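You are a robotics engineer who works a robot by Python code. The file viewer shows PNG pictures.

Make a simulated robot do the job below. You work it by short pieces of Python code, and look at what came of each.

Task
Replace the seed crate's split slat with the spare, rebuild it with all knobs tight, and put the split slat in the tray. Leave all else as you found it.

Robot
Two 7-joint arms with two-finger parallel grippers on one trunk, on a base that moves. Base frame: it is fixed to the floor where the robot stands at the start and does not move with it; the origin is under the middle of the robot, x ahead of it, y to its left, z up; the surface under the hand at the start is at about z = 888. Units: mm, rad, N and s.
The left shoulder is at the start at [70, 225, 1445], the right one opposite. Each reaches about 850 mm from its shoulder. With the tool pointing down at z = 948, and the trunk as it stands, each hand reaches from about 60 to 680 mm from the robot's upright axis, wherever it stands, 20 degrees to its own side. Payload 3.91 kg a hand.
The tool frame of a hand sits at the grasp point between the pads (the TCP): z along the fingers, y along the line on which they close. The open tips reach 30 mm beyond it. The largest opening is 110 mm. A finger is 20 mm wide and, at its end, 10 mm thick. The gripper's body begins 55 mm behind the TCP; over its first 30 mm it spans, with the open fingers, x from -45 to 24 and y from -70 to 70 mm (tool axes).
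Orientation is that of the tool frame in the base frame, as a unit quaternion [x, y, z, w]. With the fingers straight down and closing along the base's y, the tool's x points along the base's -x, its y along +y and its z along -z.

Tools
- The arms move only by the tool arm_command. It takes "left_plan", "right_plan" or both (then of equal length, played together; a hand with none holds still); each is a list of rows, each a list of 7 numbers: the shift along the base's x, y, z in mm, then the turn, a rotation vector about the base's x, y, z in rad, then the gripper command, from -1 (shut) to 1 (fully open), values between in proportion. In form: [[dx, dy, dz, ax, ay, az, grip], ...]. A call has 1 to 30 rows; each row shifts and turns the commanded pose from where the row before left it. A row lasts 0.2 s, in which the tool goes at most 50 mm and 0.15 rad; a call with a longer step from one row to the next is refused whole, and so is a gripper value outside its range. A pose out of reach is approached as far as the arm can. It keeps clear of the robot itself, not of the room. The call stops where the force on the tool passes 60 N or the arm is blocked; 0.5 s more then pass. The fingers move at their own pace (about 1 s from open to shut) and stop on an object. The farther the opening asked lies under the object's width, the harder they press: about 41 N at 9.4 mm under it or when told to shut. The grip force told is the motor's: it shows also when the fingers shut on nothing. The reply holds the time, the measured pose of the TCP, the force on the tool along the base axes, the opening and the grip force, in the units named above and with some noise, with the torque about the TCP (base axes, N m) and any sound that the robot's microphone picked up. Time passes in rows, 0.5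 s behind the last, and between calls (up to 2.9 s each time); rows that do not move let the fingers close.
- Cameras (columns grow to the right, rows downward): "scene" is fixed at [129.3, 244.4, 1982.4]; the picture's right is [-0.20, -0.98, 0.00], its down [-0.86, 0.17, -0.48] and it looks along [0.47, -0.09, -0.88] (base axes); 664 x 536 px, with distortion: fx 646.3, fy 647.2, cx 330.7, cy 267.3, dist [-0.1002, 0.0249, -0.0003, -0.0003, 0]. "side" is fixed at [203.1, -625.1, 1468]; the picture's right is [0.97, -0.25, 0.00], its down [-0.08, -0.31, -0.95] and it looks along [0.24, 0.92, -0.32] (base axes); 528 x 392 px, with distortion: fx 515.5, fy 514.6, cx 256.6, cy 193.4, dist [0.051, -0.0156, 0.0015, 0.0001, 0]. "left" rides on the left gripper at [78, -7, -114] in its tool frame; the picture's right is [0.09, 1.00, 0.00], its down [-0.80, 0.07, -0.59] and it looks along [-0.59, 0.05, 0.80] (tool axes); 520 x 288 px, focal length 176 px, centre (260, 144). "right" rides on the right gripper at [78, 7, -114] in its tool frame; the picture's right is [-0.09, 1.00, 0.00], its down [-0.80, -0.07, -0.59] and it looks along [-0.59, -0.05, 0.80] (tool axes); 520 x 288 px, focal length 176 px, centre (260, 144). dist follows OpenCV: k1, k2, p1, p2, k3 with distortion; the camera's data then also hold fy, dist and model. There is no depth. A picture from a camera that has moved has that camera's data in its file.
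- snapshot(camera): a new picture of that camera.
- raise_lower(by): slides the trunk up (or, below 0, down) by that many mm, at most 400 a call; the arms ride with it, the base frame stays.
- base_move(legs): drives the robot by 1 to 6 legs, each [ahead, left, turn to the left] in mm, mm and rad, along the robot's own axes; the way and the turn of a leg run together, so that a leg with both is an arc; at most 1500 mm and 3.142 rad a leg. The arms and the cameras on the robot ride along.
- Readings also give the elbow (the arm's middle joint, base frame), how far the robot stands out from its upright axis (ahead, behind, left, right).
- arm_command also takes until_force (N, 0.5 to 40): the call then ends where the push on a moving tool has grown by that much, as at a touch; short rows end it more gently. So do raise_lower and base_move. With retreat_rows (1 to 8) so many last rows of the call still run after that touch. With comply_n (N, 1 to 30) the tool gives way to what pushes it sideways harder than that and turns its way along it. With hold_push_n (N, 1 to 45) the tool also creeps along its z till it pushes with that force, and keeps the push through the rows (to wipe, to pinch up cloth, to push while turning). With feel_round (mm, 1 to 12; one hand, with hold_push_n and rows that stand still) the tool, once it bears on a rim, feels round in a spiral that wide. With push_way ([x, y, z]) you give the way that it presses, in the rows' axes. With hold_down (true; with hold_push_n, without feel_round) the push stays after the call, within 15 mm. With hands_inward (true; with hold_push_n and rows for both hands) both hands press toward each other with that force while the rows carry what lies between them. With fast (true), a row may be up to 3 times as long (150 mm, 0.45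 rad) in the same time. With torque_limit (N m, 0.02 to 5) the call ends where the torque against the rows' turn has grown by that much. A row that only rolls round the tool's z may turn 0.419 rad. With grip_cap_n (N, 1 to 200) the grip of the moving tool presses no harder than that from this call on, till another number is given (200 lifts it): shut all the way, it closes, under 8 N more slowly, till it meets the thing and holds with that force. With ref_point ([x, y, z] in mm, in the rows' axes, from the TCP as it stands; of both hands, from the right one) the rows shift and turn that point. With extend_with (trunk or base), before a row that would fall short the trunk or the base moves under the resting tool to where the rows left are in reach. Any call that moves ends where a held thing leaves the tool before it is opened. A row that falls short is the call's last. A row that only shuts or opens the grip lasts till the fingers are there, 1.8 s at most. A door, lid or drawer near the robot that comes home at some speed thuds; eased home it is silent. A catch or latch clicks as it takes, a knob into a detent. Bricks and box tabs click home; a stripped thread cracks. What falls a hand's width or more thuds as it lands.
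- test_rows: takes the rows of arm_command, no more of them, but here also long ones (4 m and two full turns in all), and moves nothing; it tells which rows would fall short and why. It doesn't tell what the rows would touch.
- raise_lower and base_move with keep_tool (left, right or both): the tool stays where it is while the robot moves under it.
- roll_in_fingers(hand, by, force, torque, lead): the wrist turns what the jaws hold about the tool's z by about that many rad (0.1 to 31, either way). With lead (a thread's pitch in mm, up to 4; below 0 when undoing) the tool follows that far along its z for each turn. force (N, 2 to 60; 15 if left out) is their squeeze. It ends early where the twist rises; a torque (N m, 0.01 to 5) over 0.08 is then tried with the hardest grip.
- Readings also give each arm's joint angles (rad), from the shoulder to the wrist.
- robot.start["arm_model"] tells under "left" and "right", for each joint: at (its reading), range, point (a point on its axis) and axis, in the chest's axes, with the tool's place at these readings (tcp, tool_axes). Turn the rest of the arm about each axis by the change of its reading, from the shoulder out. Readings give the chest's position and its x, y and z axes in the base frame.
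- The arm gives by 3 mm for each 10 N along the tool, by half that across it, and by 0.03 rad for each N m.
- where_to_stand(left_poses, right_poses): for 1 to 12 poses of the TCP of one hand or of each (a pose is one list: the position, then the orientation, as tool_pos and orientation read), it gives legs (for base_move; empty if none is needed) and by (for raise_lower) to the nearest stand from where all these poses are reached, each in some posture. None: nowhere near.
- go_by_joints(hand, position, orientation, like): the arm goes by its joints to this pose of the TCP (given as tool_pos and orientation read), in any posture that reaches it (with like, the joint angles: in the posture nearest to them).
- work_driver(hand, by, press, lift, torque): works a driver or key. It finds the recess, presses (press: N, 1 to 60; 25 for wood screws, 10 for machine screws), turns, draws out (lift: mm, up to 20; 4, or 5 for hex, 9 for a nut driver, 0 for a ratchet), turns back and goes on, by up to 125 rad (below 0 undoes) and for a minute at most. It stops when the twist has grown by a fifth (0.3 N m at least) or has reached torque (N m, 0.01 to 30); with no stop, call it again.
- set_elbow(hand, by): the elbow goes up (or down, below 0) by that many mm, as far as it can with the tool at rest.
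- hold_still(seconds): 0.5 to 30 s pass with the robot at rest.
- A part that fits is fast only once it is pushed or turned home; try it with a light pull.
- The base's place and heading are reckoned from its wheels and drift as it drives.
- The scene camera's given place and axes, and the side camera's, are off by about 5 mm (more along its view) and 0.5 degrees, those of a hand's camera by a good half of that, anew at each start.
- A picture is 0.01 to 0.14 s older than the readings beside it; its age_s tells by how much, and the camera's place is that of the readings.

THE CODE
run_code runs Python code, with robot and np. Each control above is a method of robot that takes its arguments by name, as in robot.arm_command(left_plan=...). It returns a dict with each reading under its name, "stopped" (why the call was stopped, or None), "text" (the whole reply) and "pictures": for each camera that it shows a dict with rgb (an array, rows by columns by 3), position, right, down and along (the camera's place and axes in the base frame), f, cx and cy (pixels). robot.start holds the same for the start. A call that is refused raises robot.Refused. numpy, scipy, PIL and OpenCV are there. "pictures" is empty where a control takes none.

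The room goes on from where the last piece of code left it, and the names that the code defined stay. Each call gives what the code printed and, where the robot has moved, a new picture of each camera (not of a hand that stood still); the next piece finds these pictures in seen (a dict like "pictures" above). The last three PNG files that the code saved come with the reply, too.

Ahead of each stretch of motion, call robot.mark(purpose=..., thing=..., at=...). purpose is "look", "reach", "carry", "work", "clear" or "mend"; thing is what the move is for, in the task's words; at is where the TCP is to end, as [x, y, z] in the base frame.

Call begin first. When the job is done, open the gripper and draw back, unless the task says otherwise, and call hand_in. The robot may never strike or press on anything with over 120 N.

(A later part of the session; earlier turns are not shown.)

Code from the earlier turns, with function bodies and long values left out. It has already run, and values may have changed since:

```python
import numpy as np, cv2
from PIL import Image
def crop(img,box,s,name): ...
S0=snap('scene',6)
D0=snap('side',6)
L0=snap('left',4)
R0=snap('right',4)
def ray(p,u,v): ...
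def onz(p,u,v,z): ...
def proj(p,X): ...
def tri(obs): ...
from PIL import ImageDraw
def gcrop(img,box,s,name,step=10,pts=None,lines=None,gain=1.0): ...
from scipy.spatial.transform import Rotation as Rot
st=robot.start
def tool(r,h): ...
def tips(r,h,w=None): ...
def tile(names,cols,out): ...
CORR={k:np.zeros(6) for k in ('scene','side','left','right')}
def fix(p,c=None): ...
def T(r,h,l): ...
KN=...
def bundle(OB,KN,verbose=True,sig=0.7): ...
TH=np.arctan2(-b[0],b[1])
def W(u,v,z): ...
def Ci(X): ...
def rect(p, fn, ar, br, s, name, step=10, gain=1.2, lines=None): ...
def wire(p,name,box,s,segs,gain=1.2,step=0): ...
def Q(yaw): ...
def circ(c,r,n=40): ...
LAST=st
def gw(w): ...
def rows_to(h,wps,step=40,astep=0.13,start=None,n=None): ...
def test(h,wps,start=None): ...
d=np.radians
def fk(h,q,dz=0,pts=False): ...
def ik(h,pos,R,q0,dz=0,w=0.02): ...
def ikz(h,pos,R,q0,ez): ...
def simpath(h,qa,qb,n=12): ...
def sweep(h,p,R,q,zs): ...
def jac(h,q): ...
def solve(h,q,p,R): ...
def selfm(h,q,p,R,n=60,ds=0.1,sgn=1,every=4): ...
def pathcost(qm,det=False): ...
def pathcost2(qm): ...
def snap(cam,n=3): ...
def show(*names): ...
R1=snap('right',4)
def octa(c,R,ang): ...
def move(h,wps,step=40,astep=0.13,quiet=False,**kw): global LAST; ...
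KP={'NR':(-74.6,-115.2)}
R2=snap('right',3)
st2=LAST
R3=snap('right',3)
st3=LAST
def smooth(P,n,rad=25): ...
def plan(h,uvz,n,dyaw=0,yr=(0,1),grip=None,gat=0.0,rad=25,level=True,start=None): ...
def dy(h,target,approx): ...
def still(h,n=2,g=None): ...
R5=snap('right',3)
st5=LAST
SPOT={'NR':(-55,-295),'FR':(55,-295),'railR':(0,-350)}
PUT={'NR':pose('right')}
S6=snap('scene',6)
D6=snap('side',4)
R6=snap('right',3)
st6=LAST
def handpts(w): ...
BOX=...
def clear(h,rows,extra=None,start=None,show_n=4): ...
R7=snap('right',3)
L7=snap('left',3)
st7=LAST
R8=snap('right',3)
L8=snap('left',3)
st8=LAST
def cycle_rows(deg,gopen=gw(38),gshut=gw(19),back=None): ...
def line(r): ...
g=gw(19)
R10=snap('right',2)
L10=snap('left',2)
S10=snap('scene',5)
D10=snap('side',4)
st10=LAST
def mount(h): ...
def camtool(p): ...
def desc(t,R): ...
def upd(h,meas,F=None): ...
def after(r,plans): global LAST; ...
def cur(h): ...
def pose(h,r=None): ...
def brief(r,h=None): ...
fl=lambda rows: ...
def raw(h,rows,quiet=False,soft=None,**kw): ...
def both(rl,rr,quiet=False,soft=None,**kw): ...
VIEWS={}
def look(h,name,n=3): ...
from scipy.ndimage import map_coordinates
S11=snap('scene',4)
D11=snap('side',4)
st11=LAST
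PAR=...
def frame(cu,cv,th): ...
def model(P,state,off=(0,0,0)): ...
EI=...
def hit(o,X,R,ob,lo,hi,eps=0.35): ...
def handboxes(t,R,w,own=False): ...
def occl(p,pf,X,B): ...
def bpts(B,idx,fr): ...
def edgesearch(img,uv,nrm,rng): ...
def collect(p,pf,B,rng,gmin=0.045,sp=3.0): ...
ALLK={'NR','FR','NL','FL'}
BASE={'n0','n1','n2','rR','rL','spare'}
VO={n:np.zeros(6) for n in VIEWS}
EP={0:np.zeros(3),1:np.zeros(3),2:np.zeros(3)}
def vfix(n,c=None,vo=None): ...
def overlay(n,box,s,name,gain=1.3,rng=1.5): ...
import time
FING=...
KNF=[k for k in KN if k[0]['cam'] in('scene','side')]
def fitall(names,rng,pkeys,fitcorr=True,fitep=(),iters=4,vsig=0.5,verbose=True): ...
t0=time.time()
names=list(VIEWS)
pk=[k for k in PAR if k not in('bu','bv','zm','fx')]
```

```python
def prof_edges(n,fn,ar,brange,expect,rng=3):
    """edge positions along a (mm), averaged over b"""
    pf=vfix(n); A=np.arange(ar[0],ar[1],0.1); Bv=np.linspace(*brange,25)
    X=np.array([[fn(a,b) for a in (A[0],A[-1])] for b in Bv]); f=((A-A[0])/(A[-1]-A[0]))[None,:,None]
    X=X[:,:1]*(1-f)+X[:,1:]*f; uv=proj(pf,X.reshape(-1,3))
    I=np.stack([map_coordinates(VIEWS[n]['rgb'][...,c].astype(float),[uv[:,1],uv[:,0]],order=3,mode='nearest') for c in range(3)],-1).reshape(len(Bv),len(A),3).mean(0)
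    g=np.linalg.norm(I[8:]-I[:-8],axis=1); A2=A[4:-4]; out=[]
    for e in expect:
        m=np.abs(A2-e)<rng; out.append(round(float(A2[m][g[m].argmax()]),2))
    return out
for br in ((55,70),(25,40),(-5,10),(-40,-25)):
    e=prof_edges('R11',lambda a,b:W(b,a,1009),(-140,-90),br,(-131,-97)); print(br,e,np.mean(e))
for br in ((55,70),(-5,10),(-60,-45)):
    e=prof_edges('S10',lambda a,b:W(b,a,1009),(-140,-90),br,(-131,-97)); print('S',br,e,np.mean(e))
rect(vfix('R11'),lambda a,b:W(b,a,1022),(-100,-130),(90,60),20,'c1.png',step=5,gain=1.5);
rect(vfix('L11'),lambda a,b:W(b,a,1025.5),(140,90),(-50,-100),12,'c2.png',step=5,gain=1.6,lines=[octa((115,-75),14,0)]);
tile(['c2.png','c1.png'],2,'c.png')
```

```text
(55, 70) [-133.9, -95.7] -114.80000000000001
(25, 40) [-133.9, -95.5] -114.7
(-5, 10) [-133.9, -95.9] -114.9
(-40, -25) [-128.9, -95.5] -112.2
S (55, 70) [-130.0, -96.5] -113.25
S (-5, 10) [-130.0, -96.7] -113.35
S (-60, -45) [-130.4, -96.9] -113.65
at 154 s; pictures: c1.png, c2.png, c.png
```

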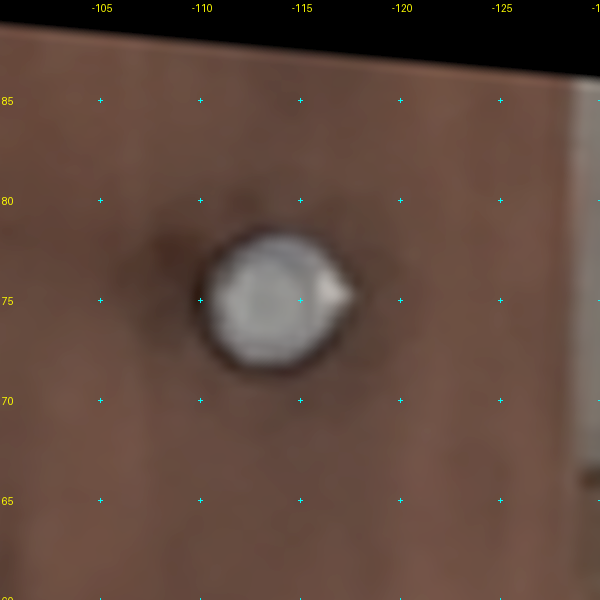

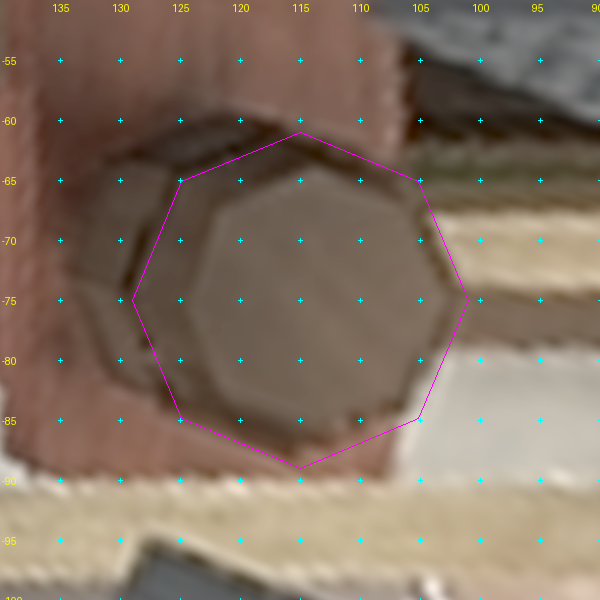

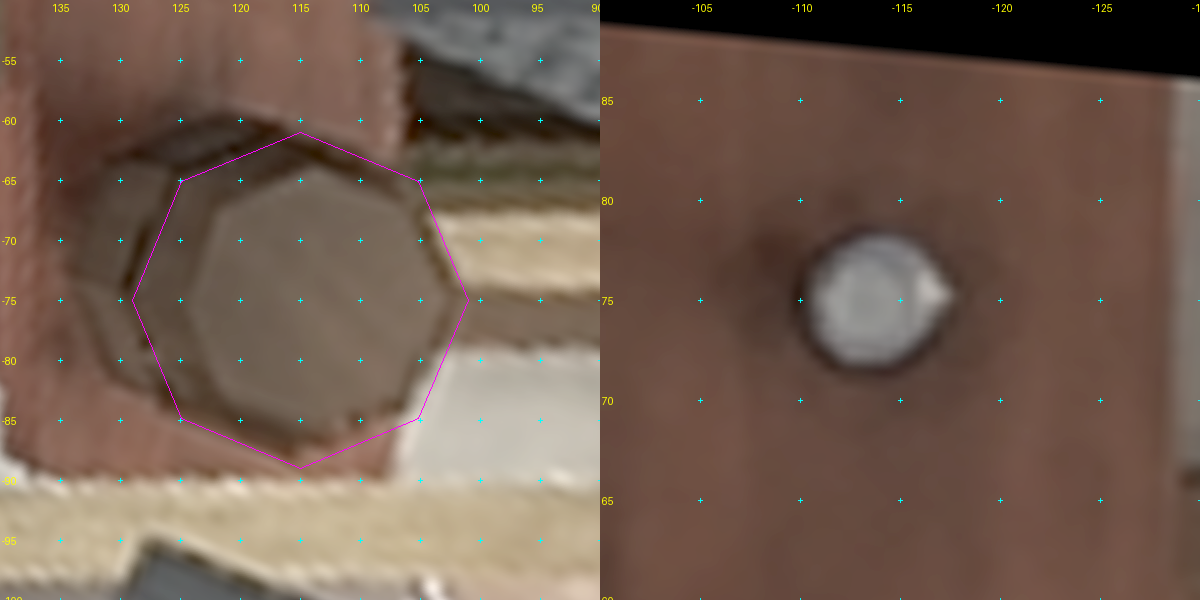

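```python
KP['NL']=(-74.3,115.5)
rl=plan('left',[(*KP['NL'],1041.2)],4,dy('left',-112.5,0))+still('left',1); rr=plan('right',[(0,-113,1028.5)],4,dy('right',180,0))+still('right',1)
r=both(rl,rr)
if all(np.linalg.norm(r[h+'_contact_force'])<5 for h in('left','right')):
    r=both(still('left',1,-1)+still('left',2,-1),still('right',1,-1)+still('right',2,-1))
    R12=look('right','R12'); GRIP={'railR':(pose('right'),cur('right'))}
    gcrop(R12['rgb'],(170,0,350,170),6,'a.png',gain=1.5)
```

```text
t=155.1 stopped=None
 left est=[ -74.8  115.5 1040.8] read uvz=[ -76.1  115.5 1039.8] yaw=-112.38 lean(u,v)=0.16,-0.04 F=[-0.4, 0.0, 0.4] T=[0.0, -0.01, 0.0] w=42.2 gf=0 j=[1.47, 1.02, -1.99, 2.08, -1.15, -0.29, 0.71]
 right est=[  -0.  -113.  1028.8] read uvz=[-2.0000e-01 -1.1310e+02  1.0296e+03] yaw=-180.46 lean(u,v)=-0.01,-0.23 F=[0.7, 0.6, 0.8] T=[0.04, -0.03, 0.0] w=54.0 gf=0 j=[1.64, 0.02, -2.2, 1.47, -0.95, 0.13, -0.18]
t=156.2 stopped=None
 left est=[ -74.9  115.6 1040.6] read uvz=[ -75.8  115.9 1040. ] yaw=-112.38 lean(u,v)=0.06,-0.10 F=[-2.7, 0.7, -0.1] T=[0.0, -0.09, 0.1] w=25.9 gf=41 j=[1.47, 1.02, -1.98, 2.08, -1.15, -0.28, 0.7]
 right est=[  -0.  -113.2 1029.2] read uvz=[ 1.0000e-01 -1.1370e+02  1.0304e+03] yaw=-180.34 lean(u,v)=-0.11,0.12 F=[0.3, -0.8, 2.0] T=[-0.05, 0.11, 0.02] w=32.6 gf=41 j=[1.64, 0.02, -2.2, 1.47, -0.95, 0.13, -0.18]
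at 156 s; pictures: scene, right, left, side, a.png
```

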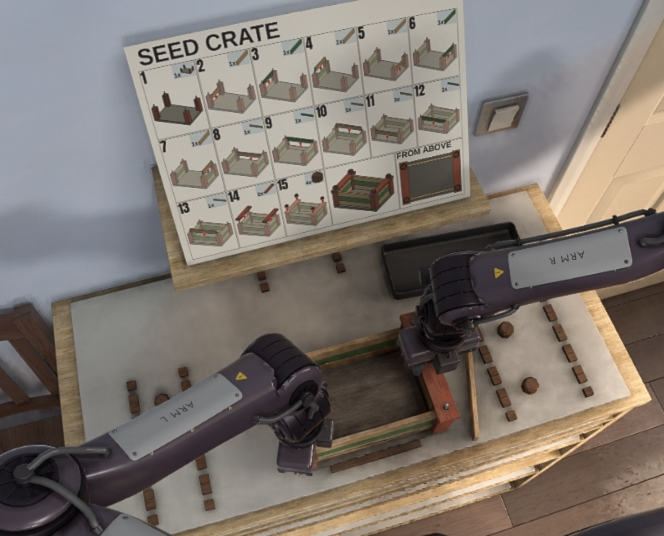

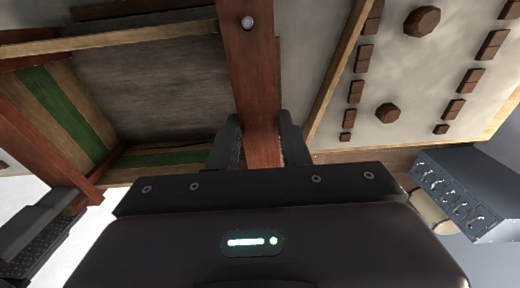

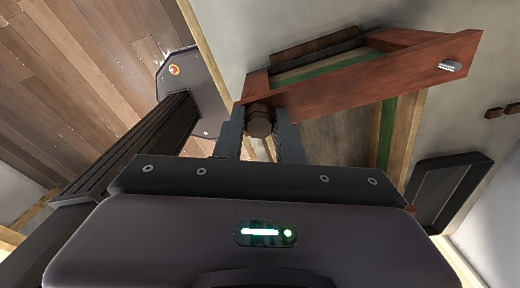

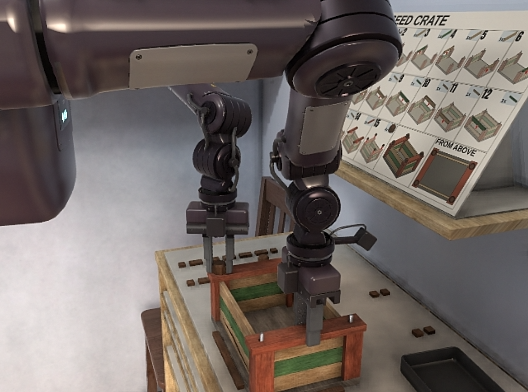

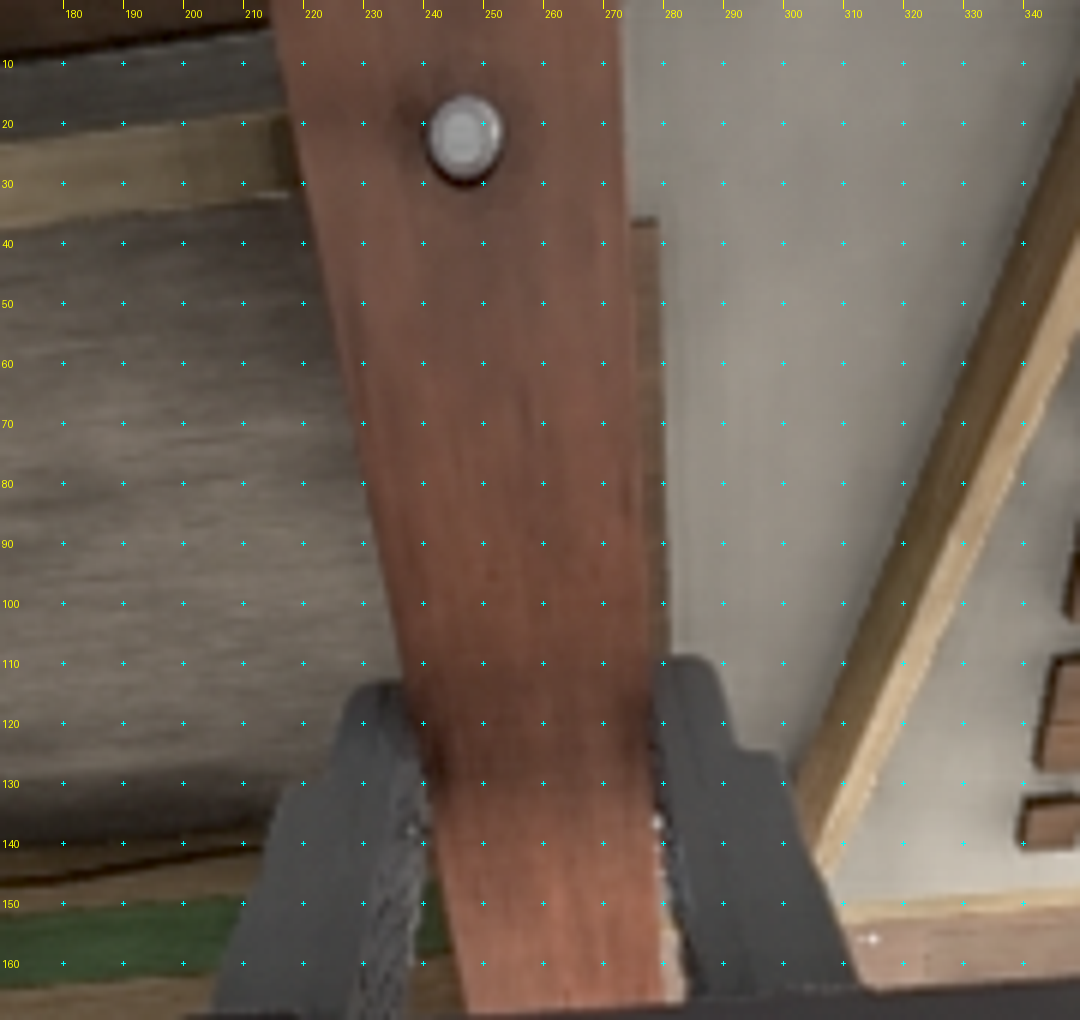

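```python
robot.mark(purpose='carry',thing='right rail',at=W(*SPOT['railR'],930).tolist())
r=raw('right',[[0,0,2,0,0,0,-1]]*2+[[0,0,4.5,0,0,0,-1]]*6,until_force=9)
R13=look('right','R13'); D13=snap('side',3); D13['st']=LAST
gcrop(R13['rgb'],(200,0,300,60),10,'a.png',gain=1.5)
gcrop(D13['rgb'],(230,280,390,370),8,'b.png',gain=1.3,step=0)
```

```text
t=158.3 stopped=None
 right est=[-1.0000e-01 -1.1300e+02  1.0603e+03] read uvz=[-3.0000e-01 -1.1330e+02  1.0597e+03] yaw=-180.34 lean(u,v)=0.01,0.23 F=[-0.3, 1.0, -0.5] T=[-0.01, -0.02, 0.01] w=32.6 gf=41 j=[1.7, 0.05, -2.16, 1.54, -0.99, 0.15, -0.16]
at 158 s; pictures: scene, right, side, a.png, b.png
```

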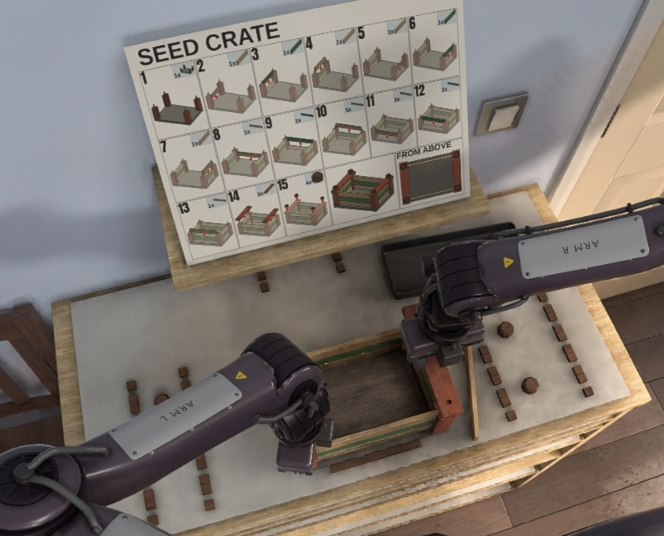

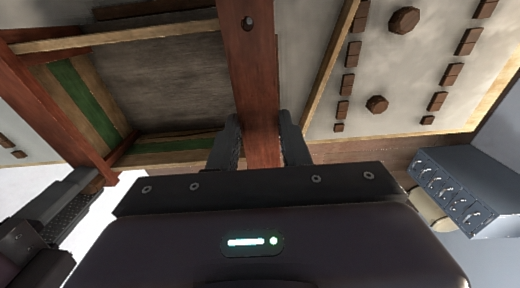

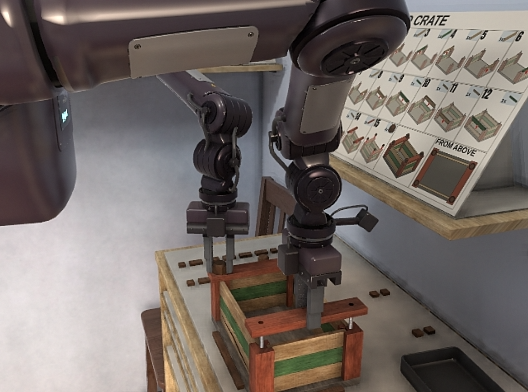

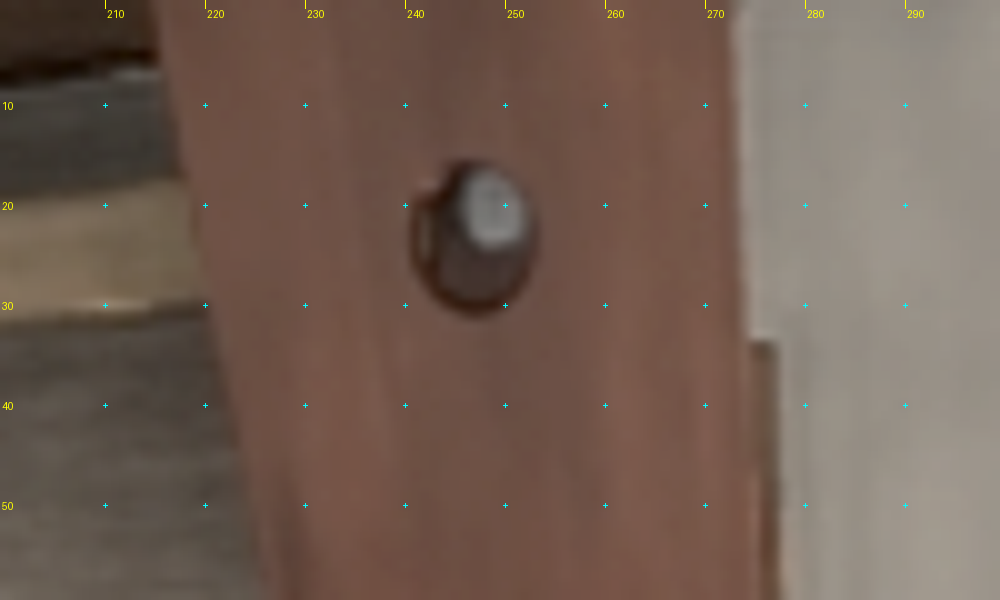

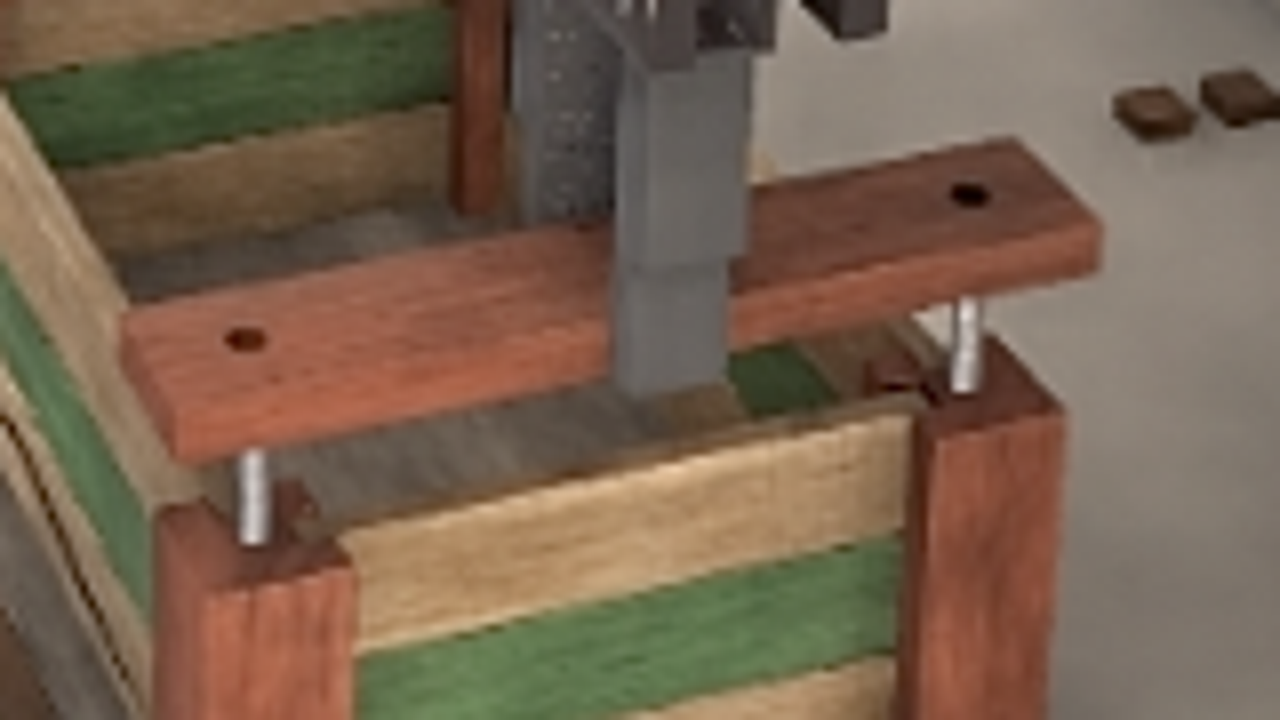

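```python
BOX['railR_']=BOX.pop('railR'); del BOX['railR_']
for n,(a,b) in dict(NR=(-75,-115),FR=(75,-115)).items(): BOX['knob'+n]=((a-3,a+3),(b-3,b+3),(997,1022))
for n in('NR','FR','FL'):
    a,b,_=PUT[n][0]; BOX['lying'+n]=((a-14,a+14),(b-14,b+14),(898,918))
GRIP['railR_up']=(pose('right'),cur('right'))
u,v,z=pose('right')[0]
RAILPTS=np.array([(x,y,zz) for x in np.linspace(-95,95,11) for y in(-17,17) for zz in(20,32)])
rr=plan('right',[(u,v-10,1068),(*SPOT['railR'],1060),(*SPOT['railR'],935)],15,dy('right',180,0),rad=[6,70])
clear('right',rr,extra=RAILPTS)
rl=[[0,0,0,0,0,d(5),-1]]*2+[[0,0,0.06,0,0,d(20),-1]]*4+[[0,0,0,0,0,0,-1]]*9
print(robot.test_rows(left_plan=rl,right_plan=rr)['text'])
r=both(rl,rr)
r=raw('right',[[0,0,-1.5,0,0,0,-1]]*7,until_force=3)
```

```text
right clearance [('knobNR', (13.3, 1)), ('knobFR', (13.3, 1)), ('lyingNR', (20.9, 13)), ('lyingFR', (22.6, 14))]
every row is in reach
t=161.7 stopped=None
 left est=[ -74.9  115.6 1041.3] read uvz=[ -75.4  115.  1041.9] yaw=-22.31 lean(u,v)=0.11,-0.03 F=[-0.8, 1.8, -0.3] T=[0.03, -0.03, 0.01] w=25.9 gf=41 j=[1.4, 1.04, -1.88, 2.08, -1.2, -0.3, 2.26]
 right est=[ 6.000e-01 -3.507e+02  9.351e+02] read uvz=[   1.1 -351.4  935.2] yaw=-180.23 lean(u,v)=0.10,-0.35 F=[0.1, 0.9, -0.5] T=[-0.02, -0.01, 0.01] w=32.6 gf=41 j=[1.38, 0.61, -2.16, 1.44, -0.86, -0.07, -0.8]
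t=163.2 stopped=stopped in row 5 (right hand): the force on the tool changed by as much as was asked; the commanded pose now lies on the row's line, as far along as the tool got
 right est=[ 5.000e-01 -3.509e+02  9.317e+02] read uvz=[ 4.000e-01 -3.513e+02  9.317e+02] yaw=-180.23 lean(u,v)=0.10,-0.35 F=[0.2, -0.4, -1.2] T=[-0.02, 0.01, -0.02] w=32.6 gf=41 j=[1.38, 0.61, -2.16, 1.42, -0.86, -0.07, -0.81]
at 163 s; pictures: scene, right, left, side
```

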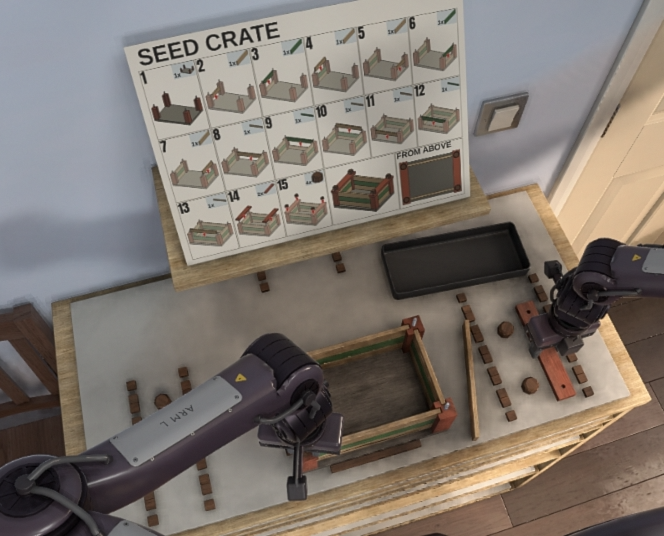

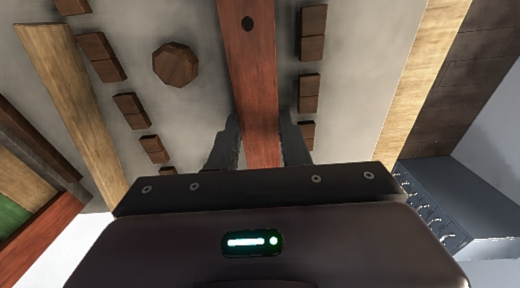

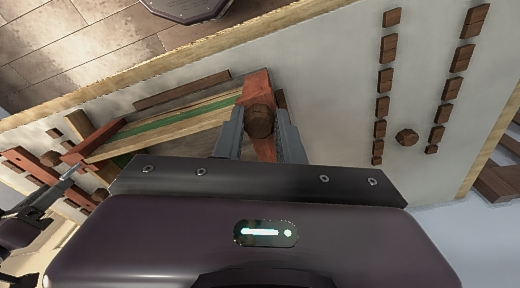

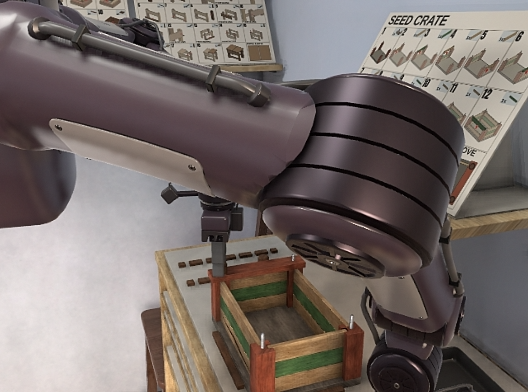

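```python
r=raw('right',still('right',1,gw(50)),quiet=True)
R14=look('right','R14'); PUT['railR']=pose('right'); print(PUT['railR'])
u,v,z=pose('right')[0]
robot.mark(purpose='work',thing='near left knob',at=W(*KP['NL'],1044).tolist())
rr=plan('right',[(u,v,1000),(15,-285,1070)],14,dy('right',90,-90),yr=(3/14,1),grip=gw(30),gat=0.4,rad=[30])
rows=cycle_rows(270)
print(robot.test_rows(left_plan=rows,right_plan=rr+still('right',12,gw(30)))['text']); clear('left',rows,show_n=3)
for i in range(4):
    r=both(rows,rr,quiet=True) if i==0 else raw('left',rows,quiet=True)
    print(i,line(r))
    if r['stopped'] or np.linalg.norm(r['left_contact_force'])>12 or abs(r['left_grip_width']-26)>1.5: break
else:
    robot.mark(purpose='carry',thing='near left knob',at=W(*SPOT['NL'],931).tolist())
    r=raw('left',[[0,0,1,0,0,0,g]]*3+[[0,0,4,0,0,0,g]]*4,until_force=6)
```

```text
(array([-1.13124303e-01, -3.50640177e+02,  9.31476681e+02]), np.float64(-180.23027971226716))
every row is in reach
left clearance [('knobNL', (0.0, 13)), ('railL', (2.9, 0)), ('wallN', (13.4, 8))]
0 l [ -75.4  114.8 1043.5] y-22.3 F[-0.6, 1.2, 2.1] T-0.03 w26.1 | r [  16.6 -285.  1069.2] y90.2 F[-0.1, 0.0, 0.5] T0.01 w29.6 t=170.3 None
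1 l [ -75.6  115.4 1045.5] y-22.4 F[0.7, -1.1, 1.7] T-0.01 w26.1 | r [  16.5 -285.5 1069.4] y90.2 F[-0.2, 1.0, -0.1] T0.01 w29.6 t=177.1 None
2 l [ -74.9  114.8 1046.4] y-22.3 F[-0.2, -0.1, 2.8] T0.05 w25.8 | r [  16.2 -284.9 1069.5] y90.2 F[0.0, 0.2, 0.4] T-0.02 w29.6 t=184.4 None
3 l [ -75.2  114.9 1046.8] y-22.3 F[0.2, 0.4, -1.1] T-0.01 w25.9 | r [  16.2 -285.1 1069.4] y90.2 F[0.3, -0.1, 0.4] T0.01 w29.6 t=191.3 None
t=193.1 stopped=None
 left est=[ -75.2  115.4 1064.5] read uvz=[ -75.7  116.4 1065.6] yaw=-22.53 lean(u,v)=0.39,0.14 F=[-0.1, -0.2, 0.1] T=[-0.01, 0.01, -0.02] w=25.9 gf=25 j=[1.36, 1.08, -1.76, 2.13, -1.3, -0.29, 2.29]
at 193 s; pictures: scene, right, left, side
```

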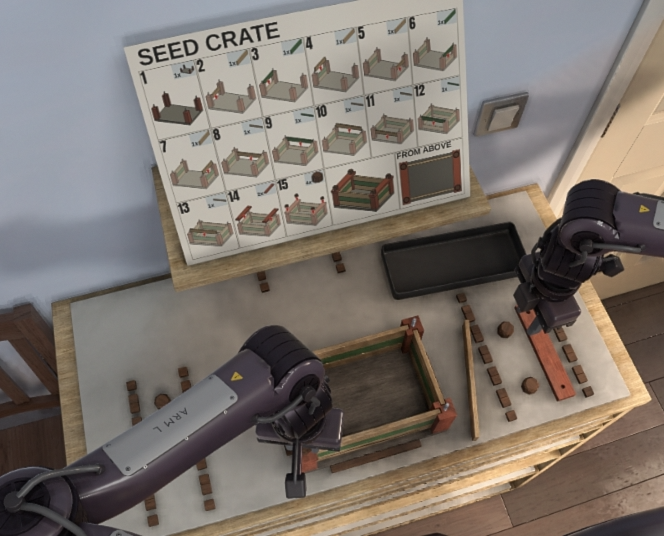

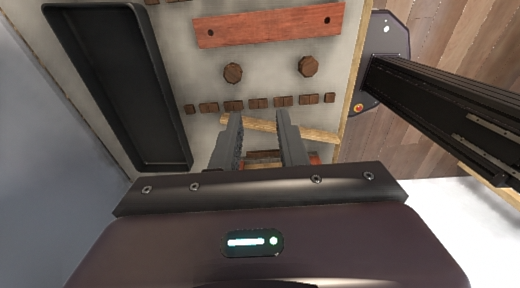

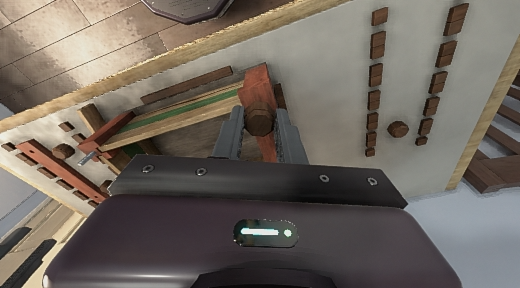

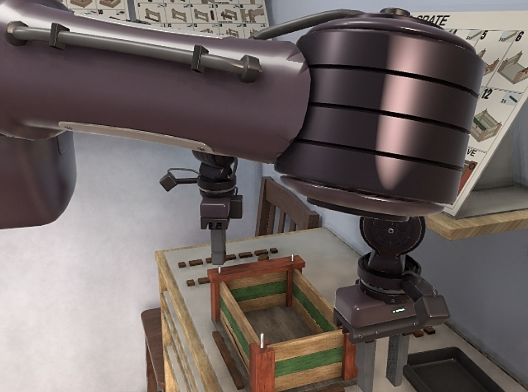

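```python
R15=look('right','R15')
BOX['knobNL']=((-78,-72),(112,118),(997,1022)); BOX['knobFL']=((72,78),(112,118),(997,1022))
u,v,z=pose('left')[0]
rl=plan('left',[(u+4,v+8,1068),(*SPOT['NL'],1060),(*SPOT['NL'],936)],14,dy('left',-67.5,-45),yr=(0,13/14),rad=[6,70])
clear('left',rl)
r=raw('left',rl,quiet=True)
r=raw('left',[[0,0,-1.5,0,0,0,g]]*7,until_force=3)
r=raw('left',still('left',1,gw(42)),quiet=True); L15=look('left','L15'); PUT['NL']=pose('left'); print(PUT['NL'])
a,b,_=PUT['NL'][0]; BOX['lyingNL']=((a-14,a+14),(b-14,b+14),(898,918))
robot.mark(purpose='reach',thing='left rail',at=W(0,115.5,1029).tolist())
u,v,z=pose('left')[0]
rl=plan('left',[(u,v,1072),(0,115.7,1075),(0,115.7,1056)],14,dy('left',0,67),yr=(2/14,13/14),grip=gw(54),gat=0.3,rad=[70,12])
clear('left',rl); print(robot.test_rows(left_plan=rl)['text'])
r=raw('left',rl+still('left',1,gw(54)))
L16=look('left','L16')
rect(vfix('L16'),lambda a,b:W(b,a,1009),(150,80),(40,-100),7,'a.png',step=5,gain=1.5);
```

```text
left clearance [('knobNL', (15.4, 0)), ('railL', (27.6, 0)), ('lyingFL', (28.3, 13)), ('wallN', (38.1, 0))]
t=197.9 stopped=stopped in row 5 (left hand): the force on the tool changed by as much as was asked; the commanded pose now lies on the row's line, as far along as the tool got
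 left est=[ 24.9 328.7 932. ] read uvz=[ 24.5 328.9 932. ] yaw=-67.49 lean(u,v)=-0.41,0.02 F=[0.6, -0.9, 0.7] T=[-0.01, -0.02, -0.01] w=25.9 gf=25 j=[1.2, 1.08, -1.92, 1.27, -0.88, 0.02, 0.71]
(array([ 25.07525388, 328.41200509, 932.2859549 ]), np.float64(-67.48961571269467))
left clearance [('lyingNL', (3.6, 0)), ('railL', (19.8, 13)), ('lyingFL', (20.8, 0)), ('wallL', (35.8, 13))]
every row is in reach
t=202.1 stopped=None
 left est=[-2.0000e-01  1.1560e+02  1.0564e+03] read uvz=[-4.0000e-01  1.1550e+02  1.0568e+03] yaw=0.34 lean(u,v)=-0.00,-0.11 F=[0.0, 0.5, 0.7] T=[0.02, 0.01, 0.0] w=54.1 gf=0 j=[1.33, 0.95, -1.68, 1.83, -1.31, -0.22, 2.53]
at 202 s; pictures: scene, left, side, a.png
```

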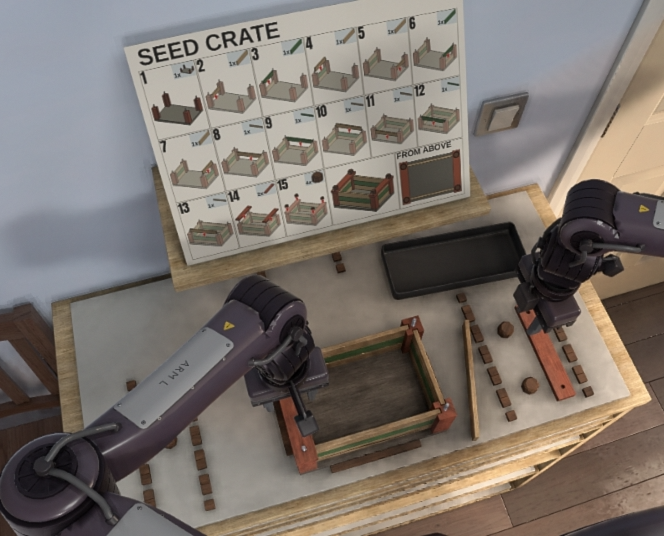

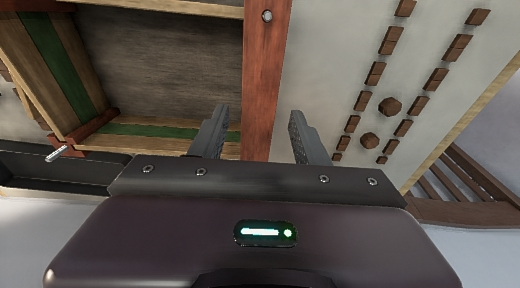

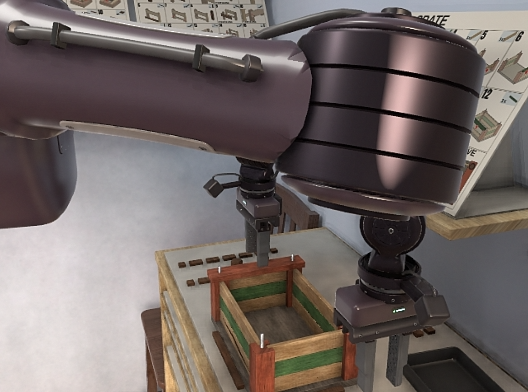

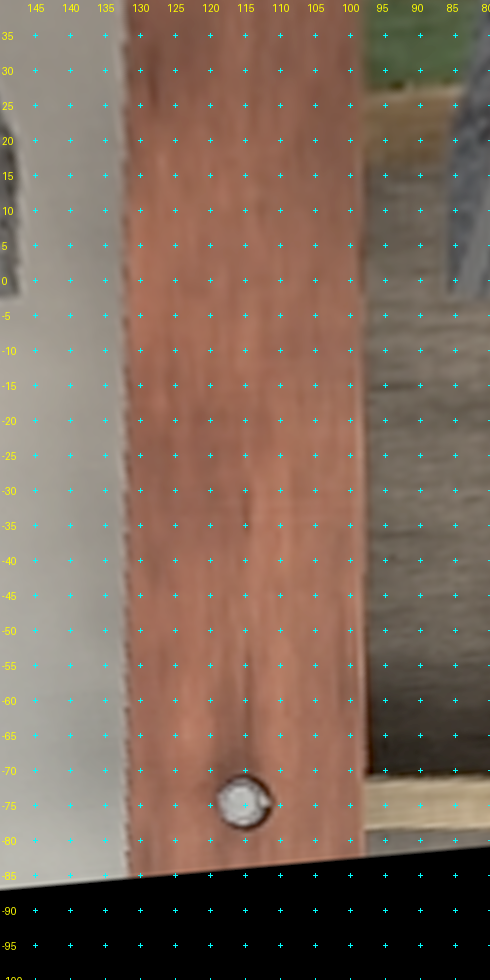

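```python
r=raw('left',plan('left',[(0,115.3,1029)],4)+still('left',1),quiet=True)
assert np.linalg.norm(r['left_contact_force'])<5
r=raw('left',still('left',3,-1))
L17=look('left','L17'); GRIP['railL']=(pose('left'),cur('left'))
robot.mark(purpose='carry',thing='left rail',at=W(*SPOT['railL'],931).tolist())
r=raw('left',[[0,0,2,0,0,0,-1]]*2+[[0,0,4.5,0,0,0,-1]]*6,until_force=9)
L18=look('left','L18'); GRIP['railL_up']=(pose('left'),cur('left'))
gcrop(L17['rgb'],(230,0,310,50),10,'c0.png',gain=1.5);gcrop(L18['rgb'],(230,0,310,50),10,'c1.png',gain=1.5); tile(['c0.png','c1.png'],2,'a.png')
```

```text
t=204.8 stopped=None
 left est=[-2.0000e-01  1.1560e+02  1.0291e+03] read uvz=[-6.0000e-01  1.1600e+02  1.0299e+03] yaw=0.46 lean(u,v)=-0.22,0.35 F=[0.2, 0.0, 0.7] T=[-0.02, 0.02, 0.01] w=32.6 gf=41 j=[1.28, 0.92, -1.7, 1.78, -1.25, -0.25, 2.49]
t=206.8 stopped=None
 left est=[-1.000e-01  1.156e+02  1.060e+03] read uvz=[-2.000e-01  1.153e+02  1.060e+03] yaw=0.46 lean(u,v)=-0.10,0.35 F=[0.5, -1.2, 0.2] T=[-0.01, 0.01, -0.01] w=32.6 gf=40 j=[1.32, 0.94, -1.66, 1.83, -1.33, -0.22, 2.53]
at 207 s; pictures: scene, left, side, c0.png, c1.png, a.png
```

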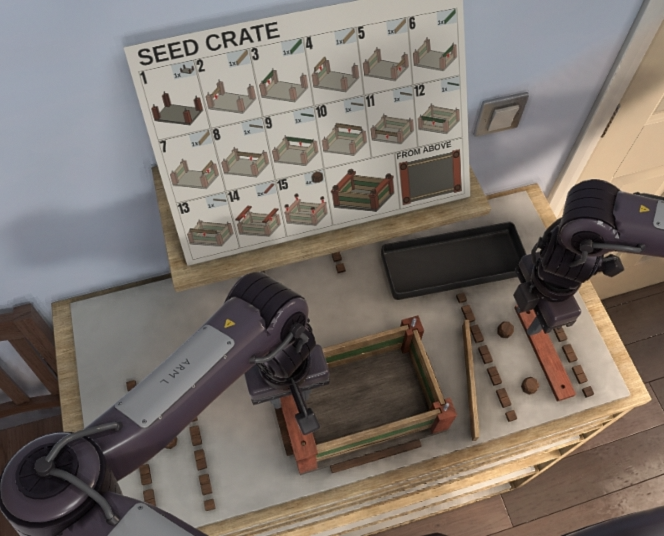

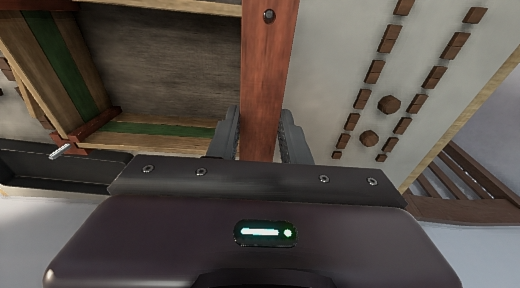

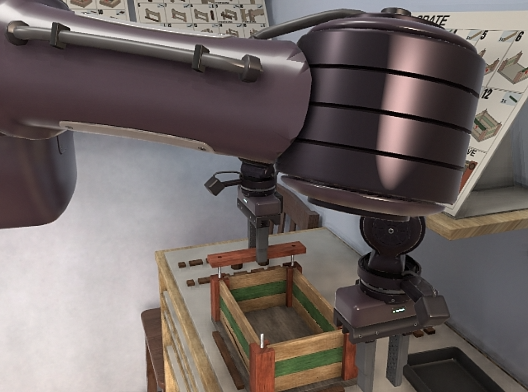

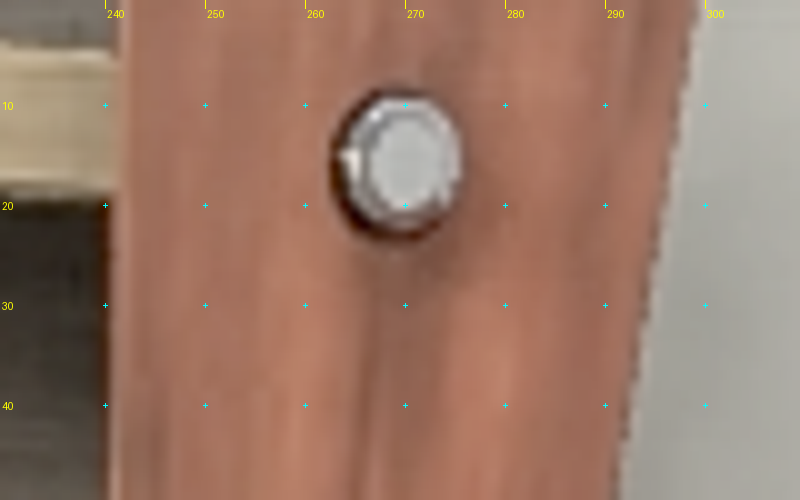

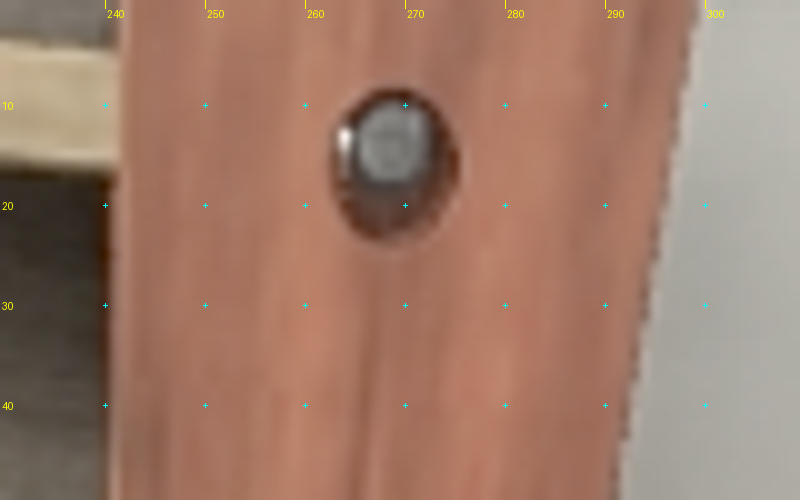

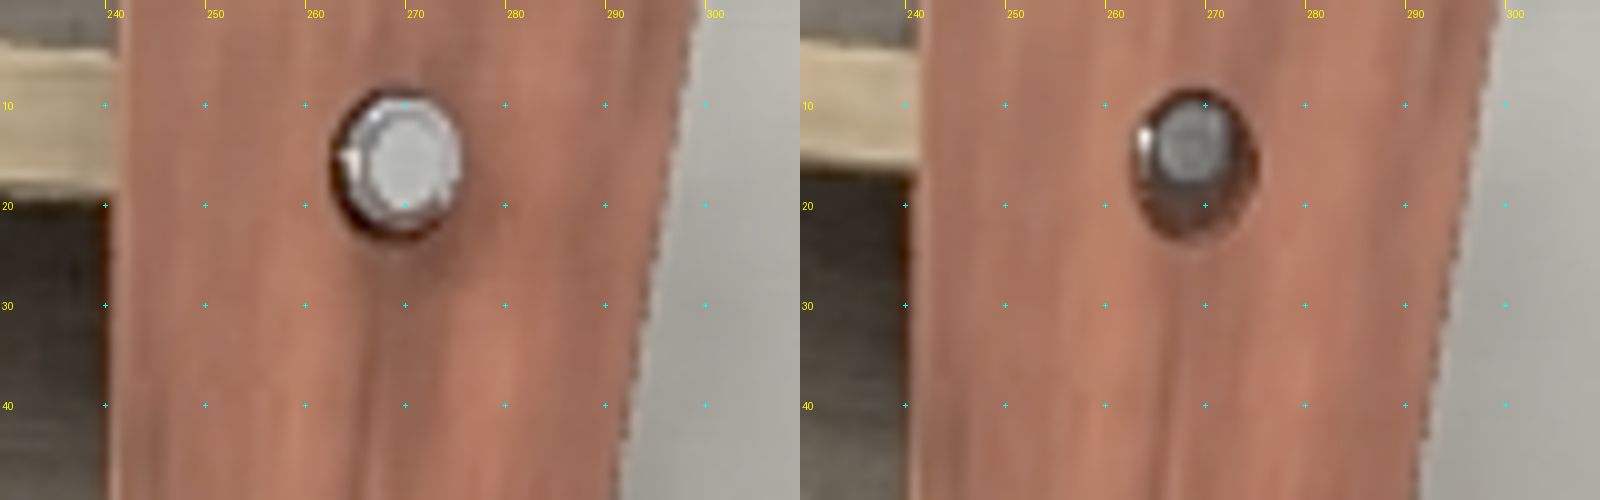

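```python
BOX.pop('railL',None); SPOT['railL']=(0,210)
BOX['lyingrailR']=((-95,95),(-368,-334),(898,911))
u,v,z=pose('left')[0]
rl=plan('left',[(u,v+8,1067),(*SPOT['railL'],1064),(*SPOT['railL'],936)],12,0,rad=[6,40])
clear('left',rl,extra=RAILPTS)
r=raw('left',rl,quiet=True)
r=raw('left',[[0,0,-1.5,0,0,0,-1]]*7,until_force=3)
r=raw('left',still('left',1,gw(50)),quiet=True); L19=look('left','L19'); PUT['railL']=pose('left'); print(PUT['railL'])
S19=snap('scene',5); S19['st']=LAST; VIEWS['S19']=S19; D19=snap('side',4); D19['st']=LAST; VIEWS['D19']=D19
BOX['lyingrailL']=((-95,95),(193,227),(898,911))
robot.mark(purpose='reach',thing='top slat of the near wall',at=W(-74.7,30,1007).tolist())
u,v,z=pose('left')[0]
rl=plan('left',[(u,v,1072),(-74.7,45,1070),(-74.7,30,1042)],15,dy('left',-90,-90),yr=(3/15,14/15),grip=gw(30),gat=0.3,rad=[60,20])
clear('left',rl); print(robot.test_rows(left_plan=rl)['text'])
r=raw('left',rl+still('left',1,gw(30)))
L20=look('left','L20')
rect(vfix('L20'),lambda a,b:W(b,a,997),(135,60),(-50,-100),16,'a.png',step=5,gain=1.5);
```

```text
left clearance [('knobFL', (12.2, 0)), ('knobNL', (12.3, 1)), ('postFL', (17.8, 11)), ('wallL', (20.8, 11))]
t=211.4 stopped=stopped in row 6 (left hand): the force on the tool changed by as much as was asked; the commanded pose now lies on the row's line, as far along as the tool got
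 left est=[3.000e-01 2.100e+02 9.303e+02] read uvz=[5.000e-01 2.091e+02 9.303e+02] yaw=0.46 lean(u,v)=-0.01,-0.23 F=[1.3, -0.7, 0.2] T=[-0.03, -0.01, 0.0] w=32.6 gf=41 j=[1.11, 1.0, -1.78, 1.53, -0.94, -0.22, 2.14]
(array([4.16017626e-01, 2.10252277e+02, 9.30809969e+02]), np.float64(0.4570103018849442))
left clearance [('lyingrailL', (7.7, 0)), ('wallN', (17.6, 14)), ('postFL', (17.6, 0)), ('knobNL', (19.6, 9))]
every row is in reach
t=216.3 stopped=None
 left est=[ -74.2   29.5 1042.1] read uvz=[ -73.7   29.  1042.1] yaw=-90.03 lean(u,v)=0.00,0.00 F=[0.0, -0.2, -0.2] T=[0.0, 0.02, 0.02] w=29.8 gf=0 j=[1.44, 0.72, -1.94, 2.02, -1.2, -0.28, 1.34]
at 216 s; pictures: scene, left, side, a.png
```

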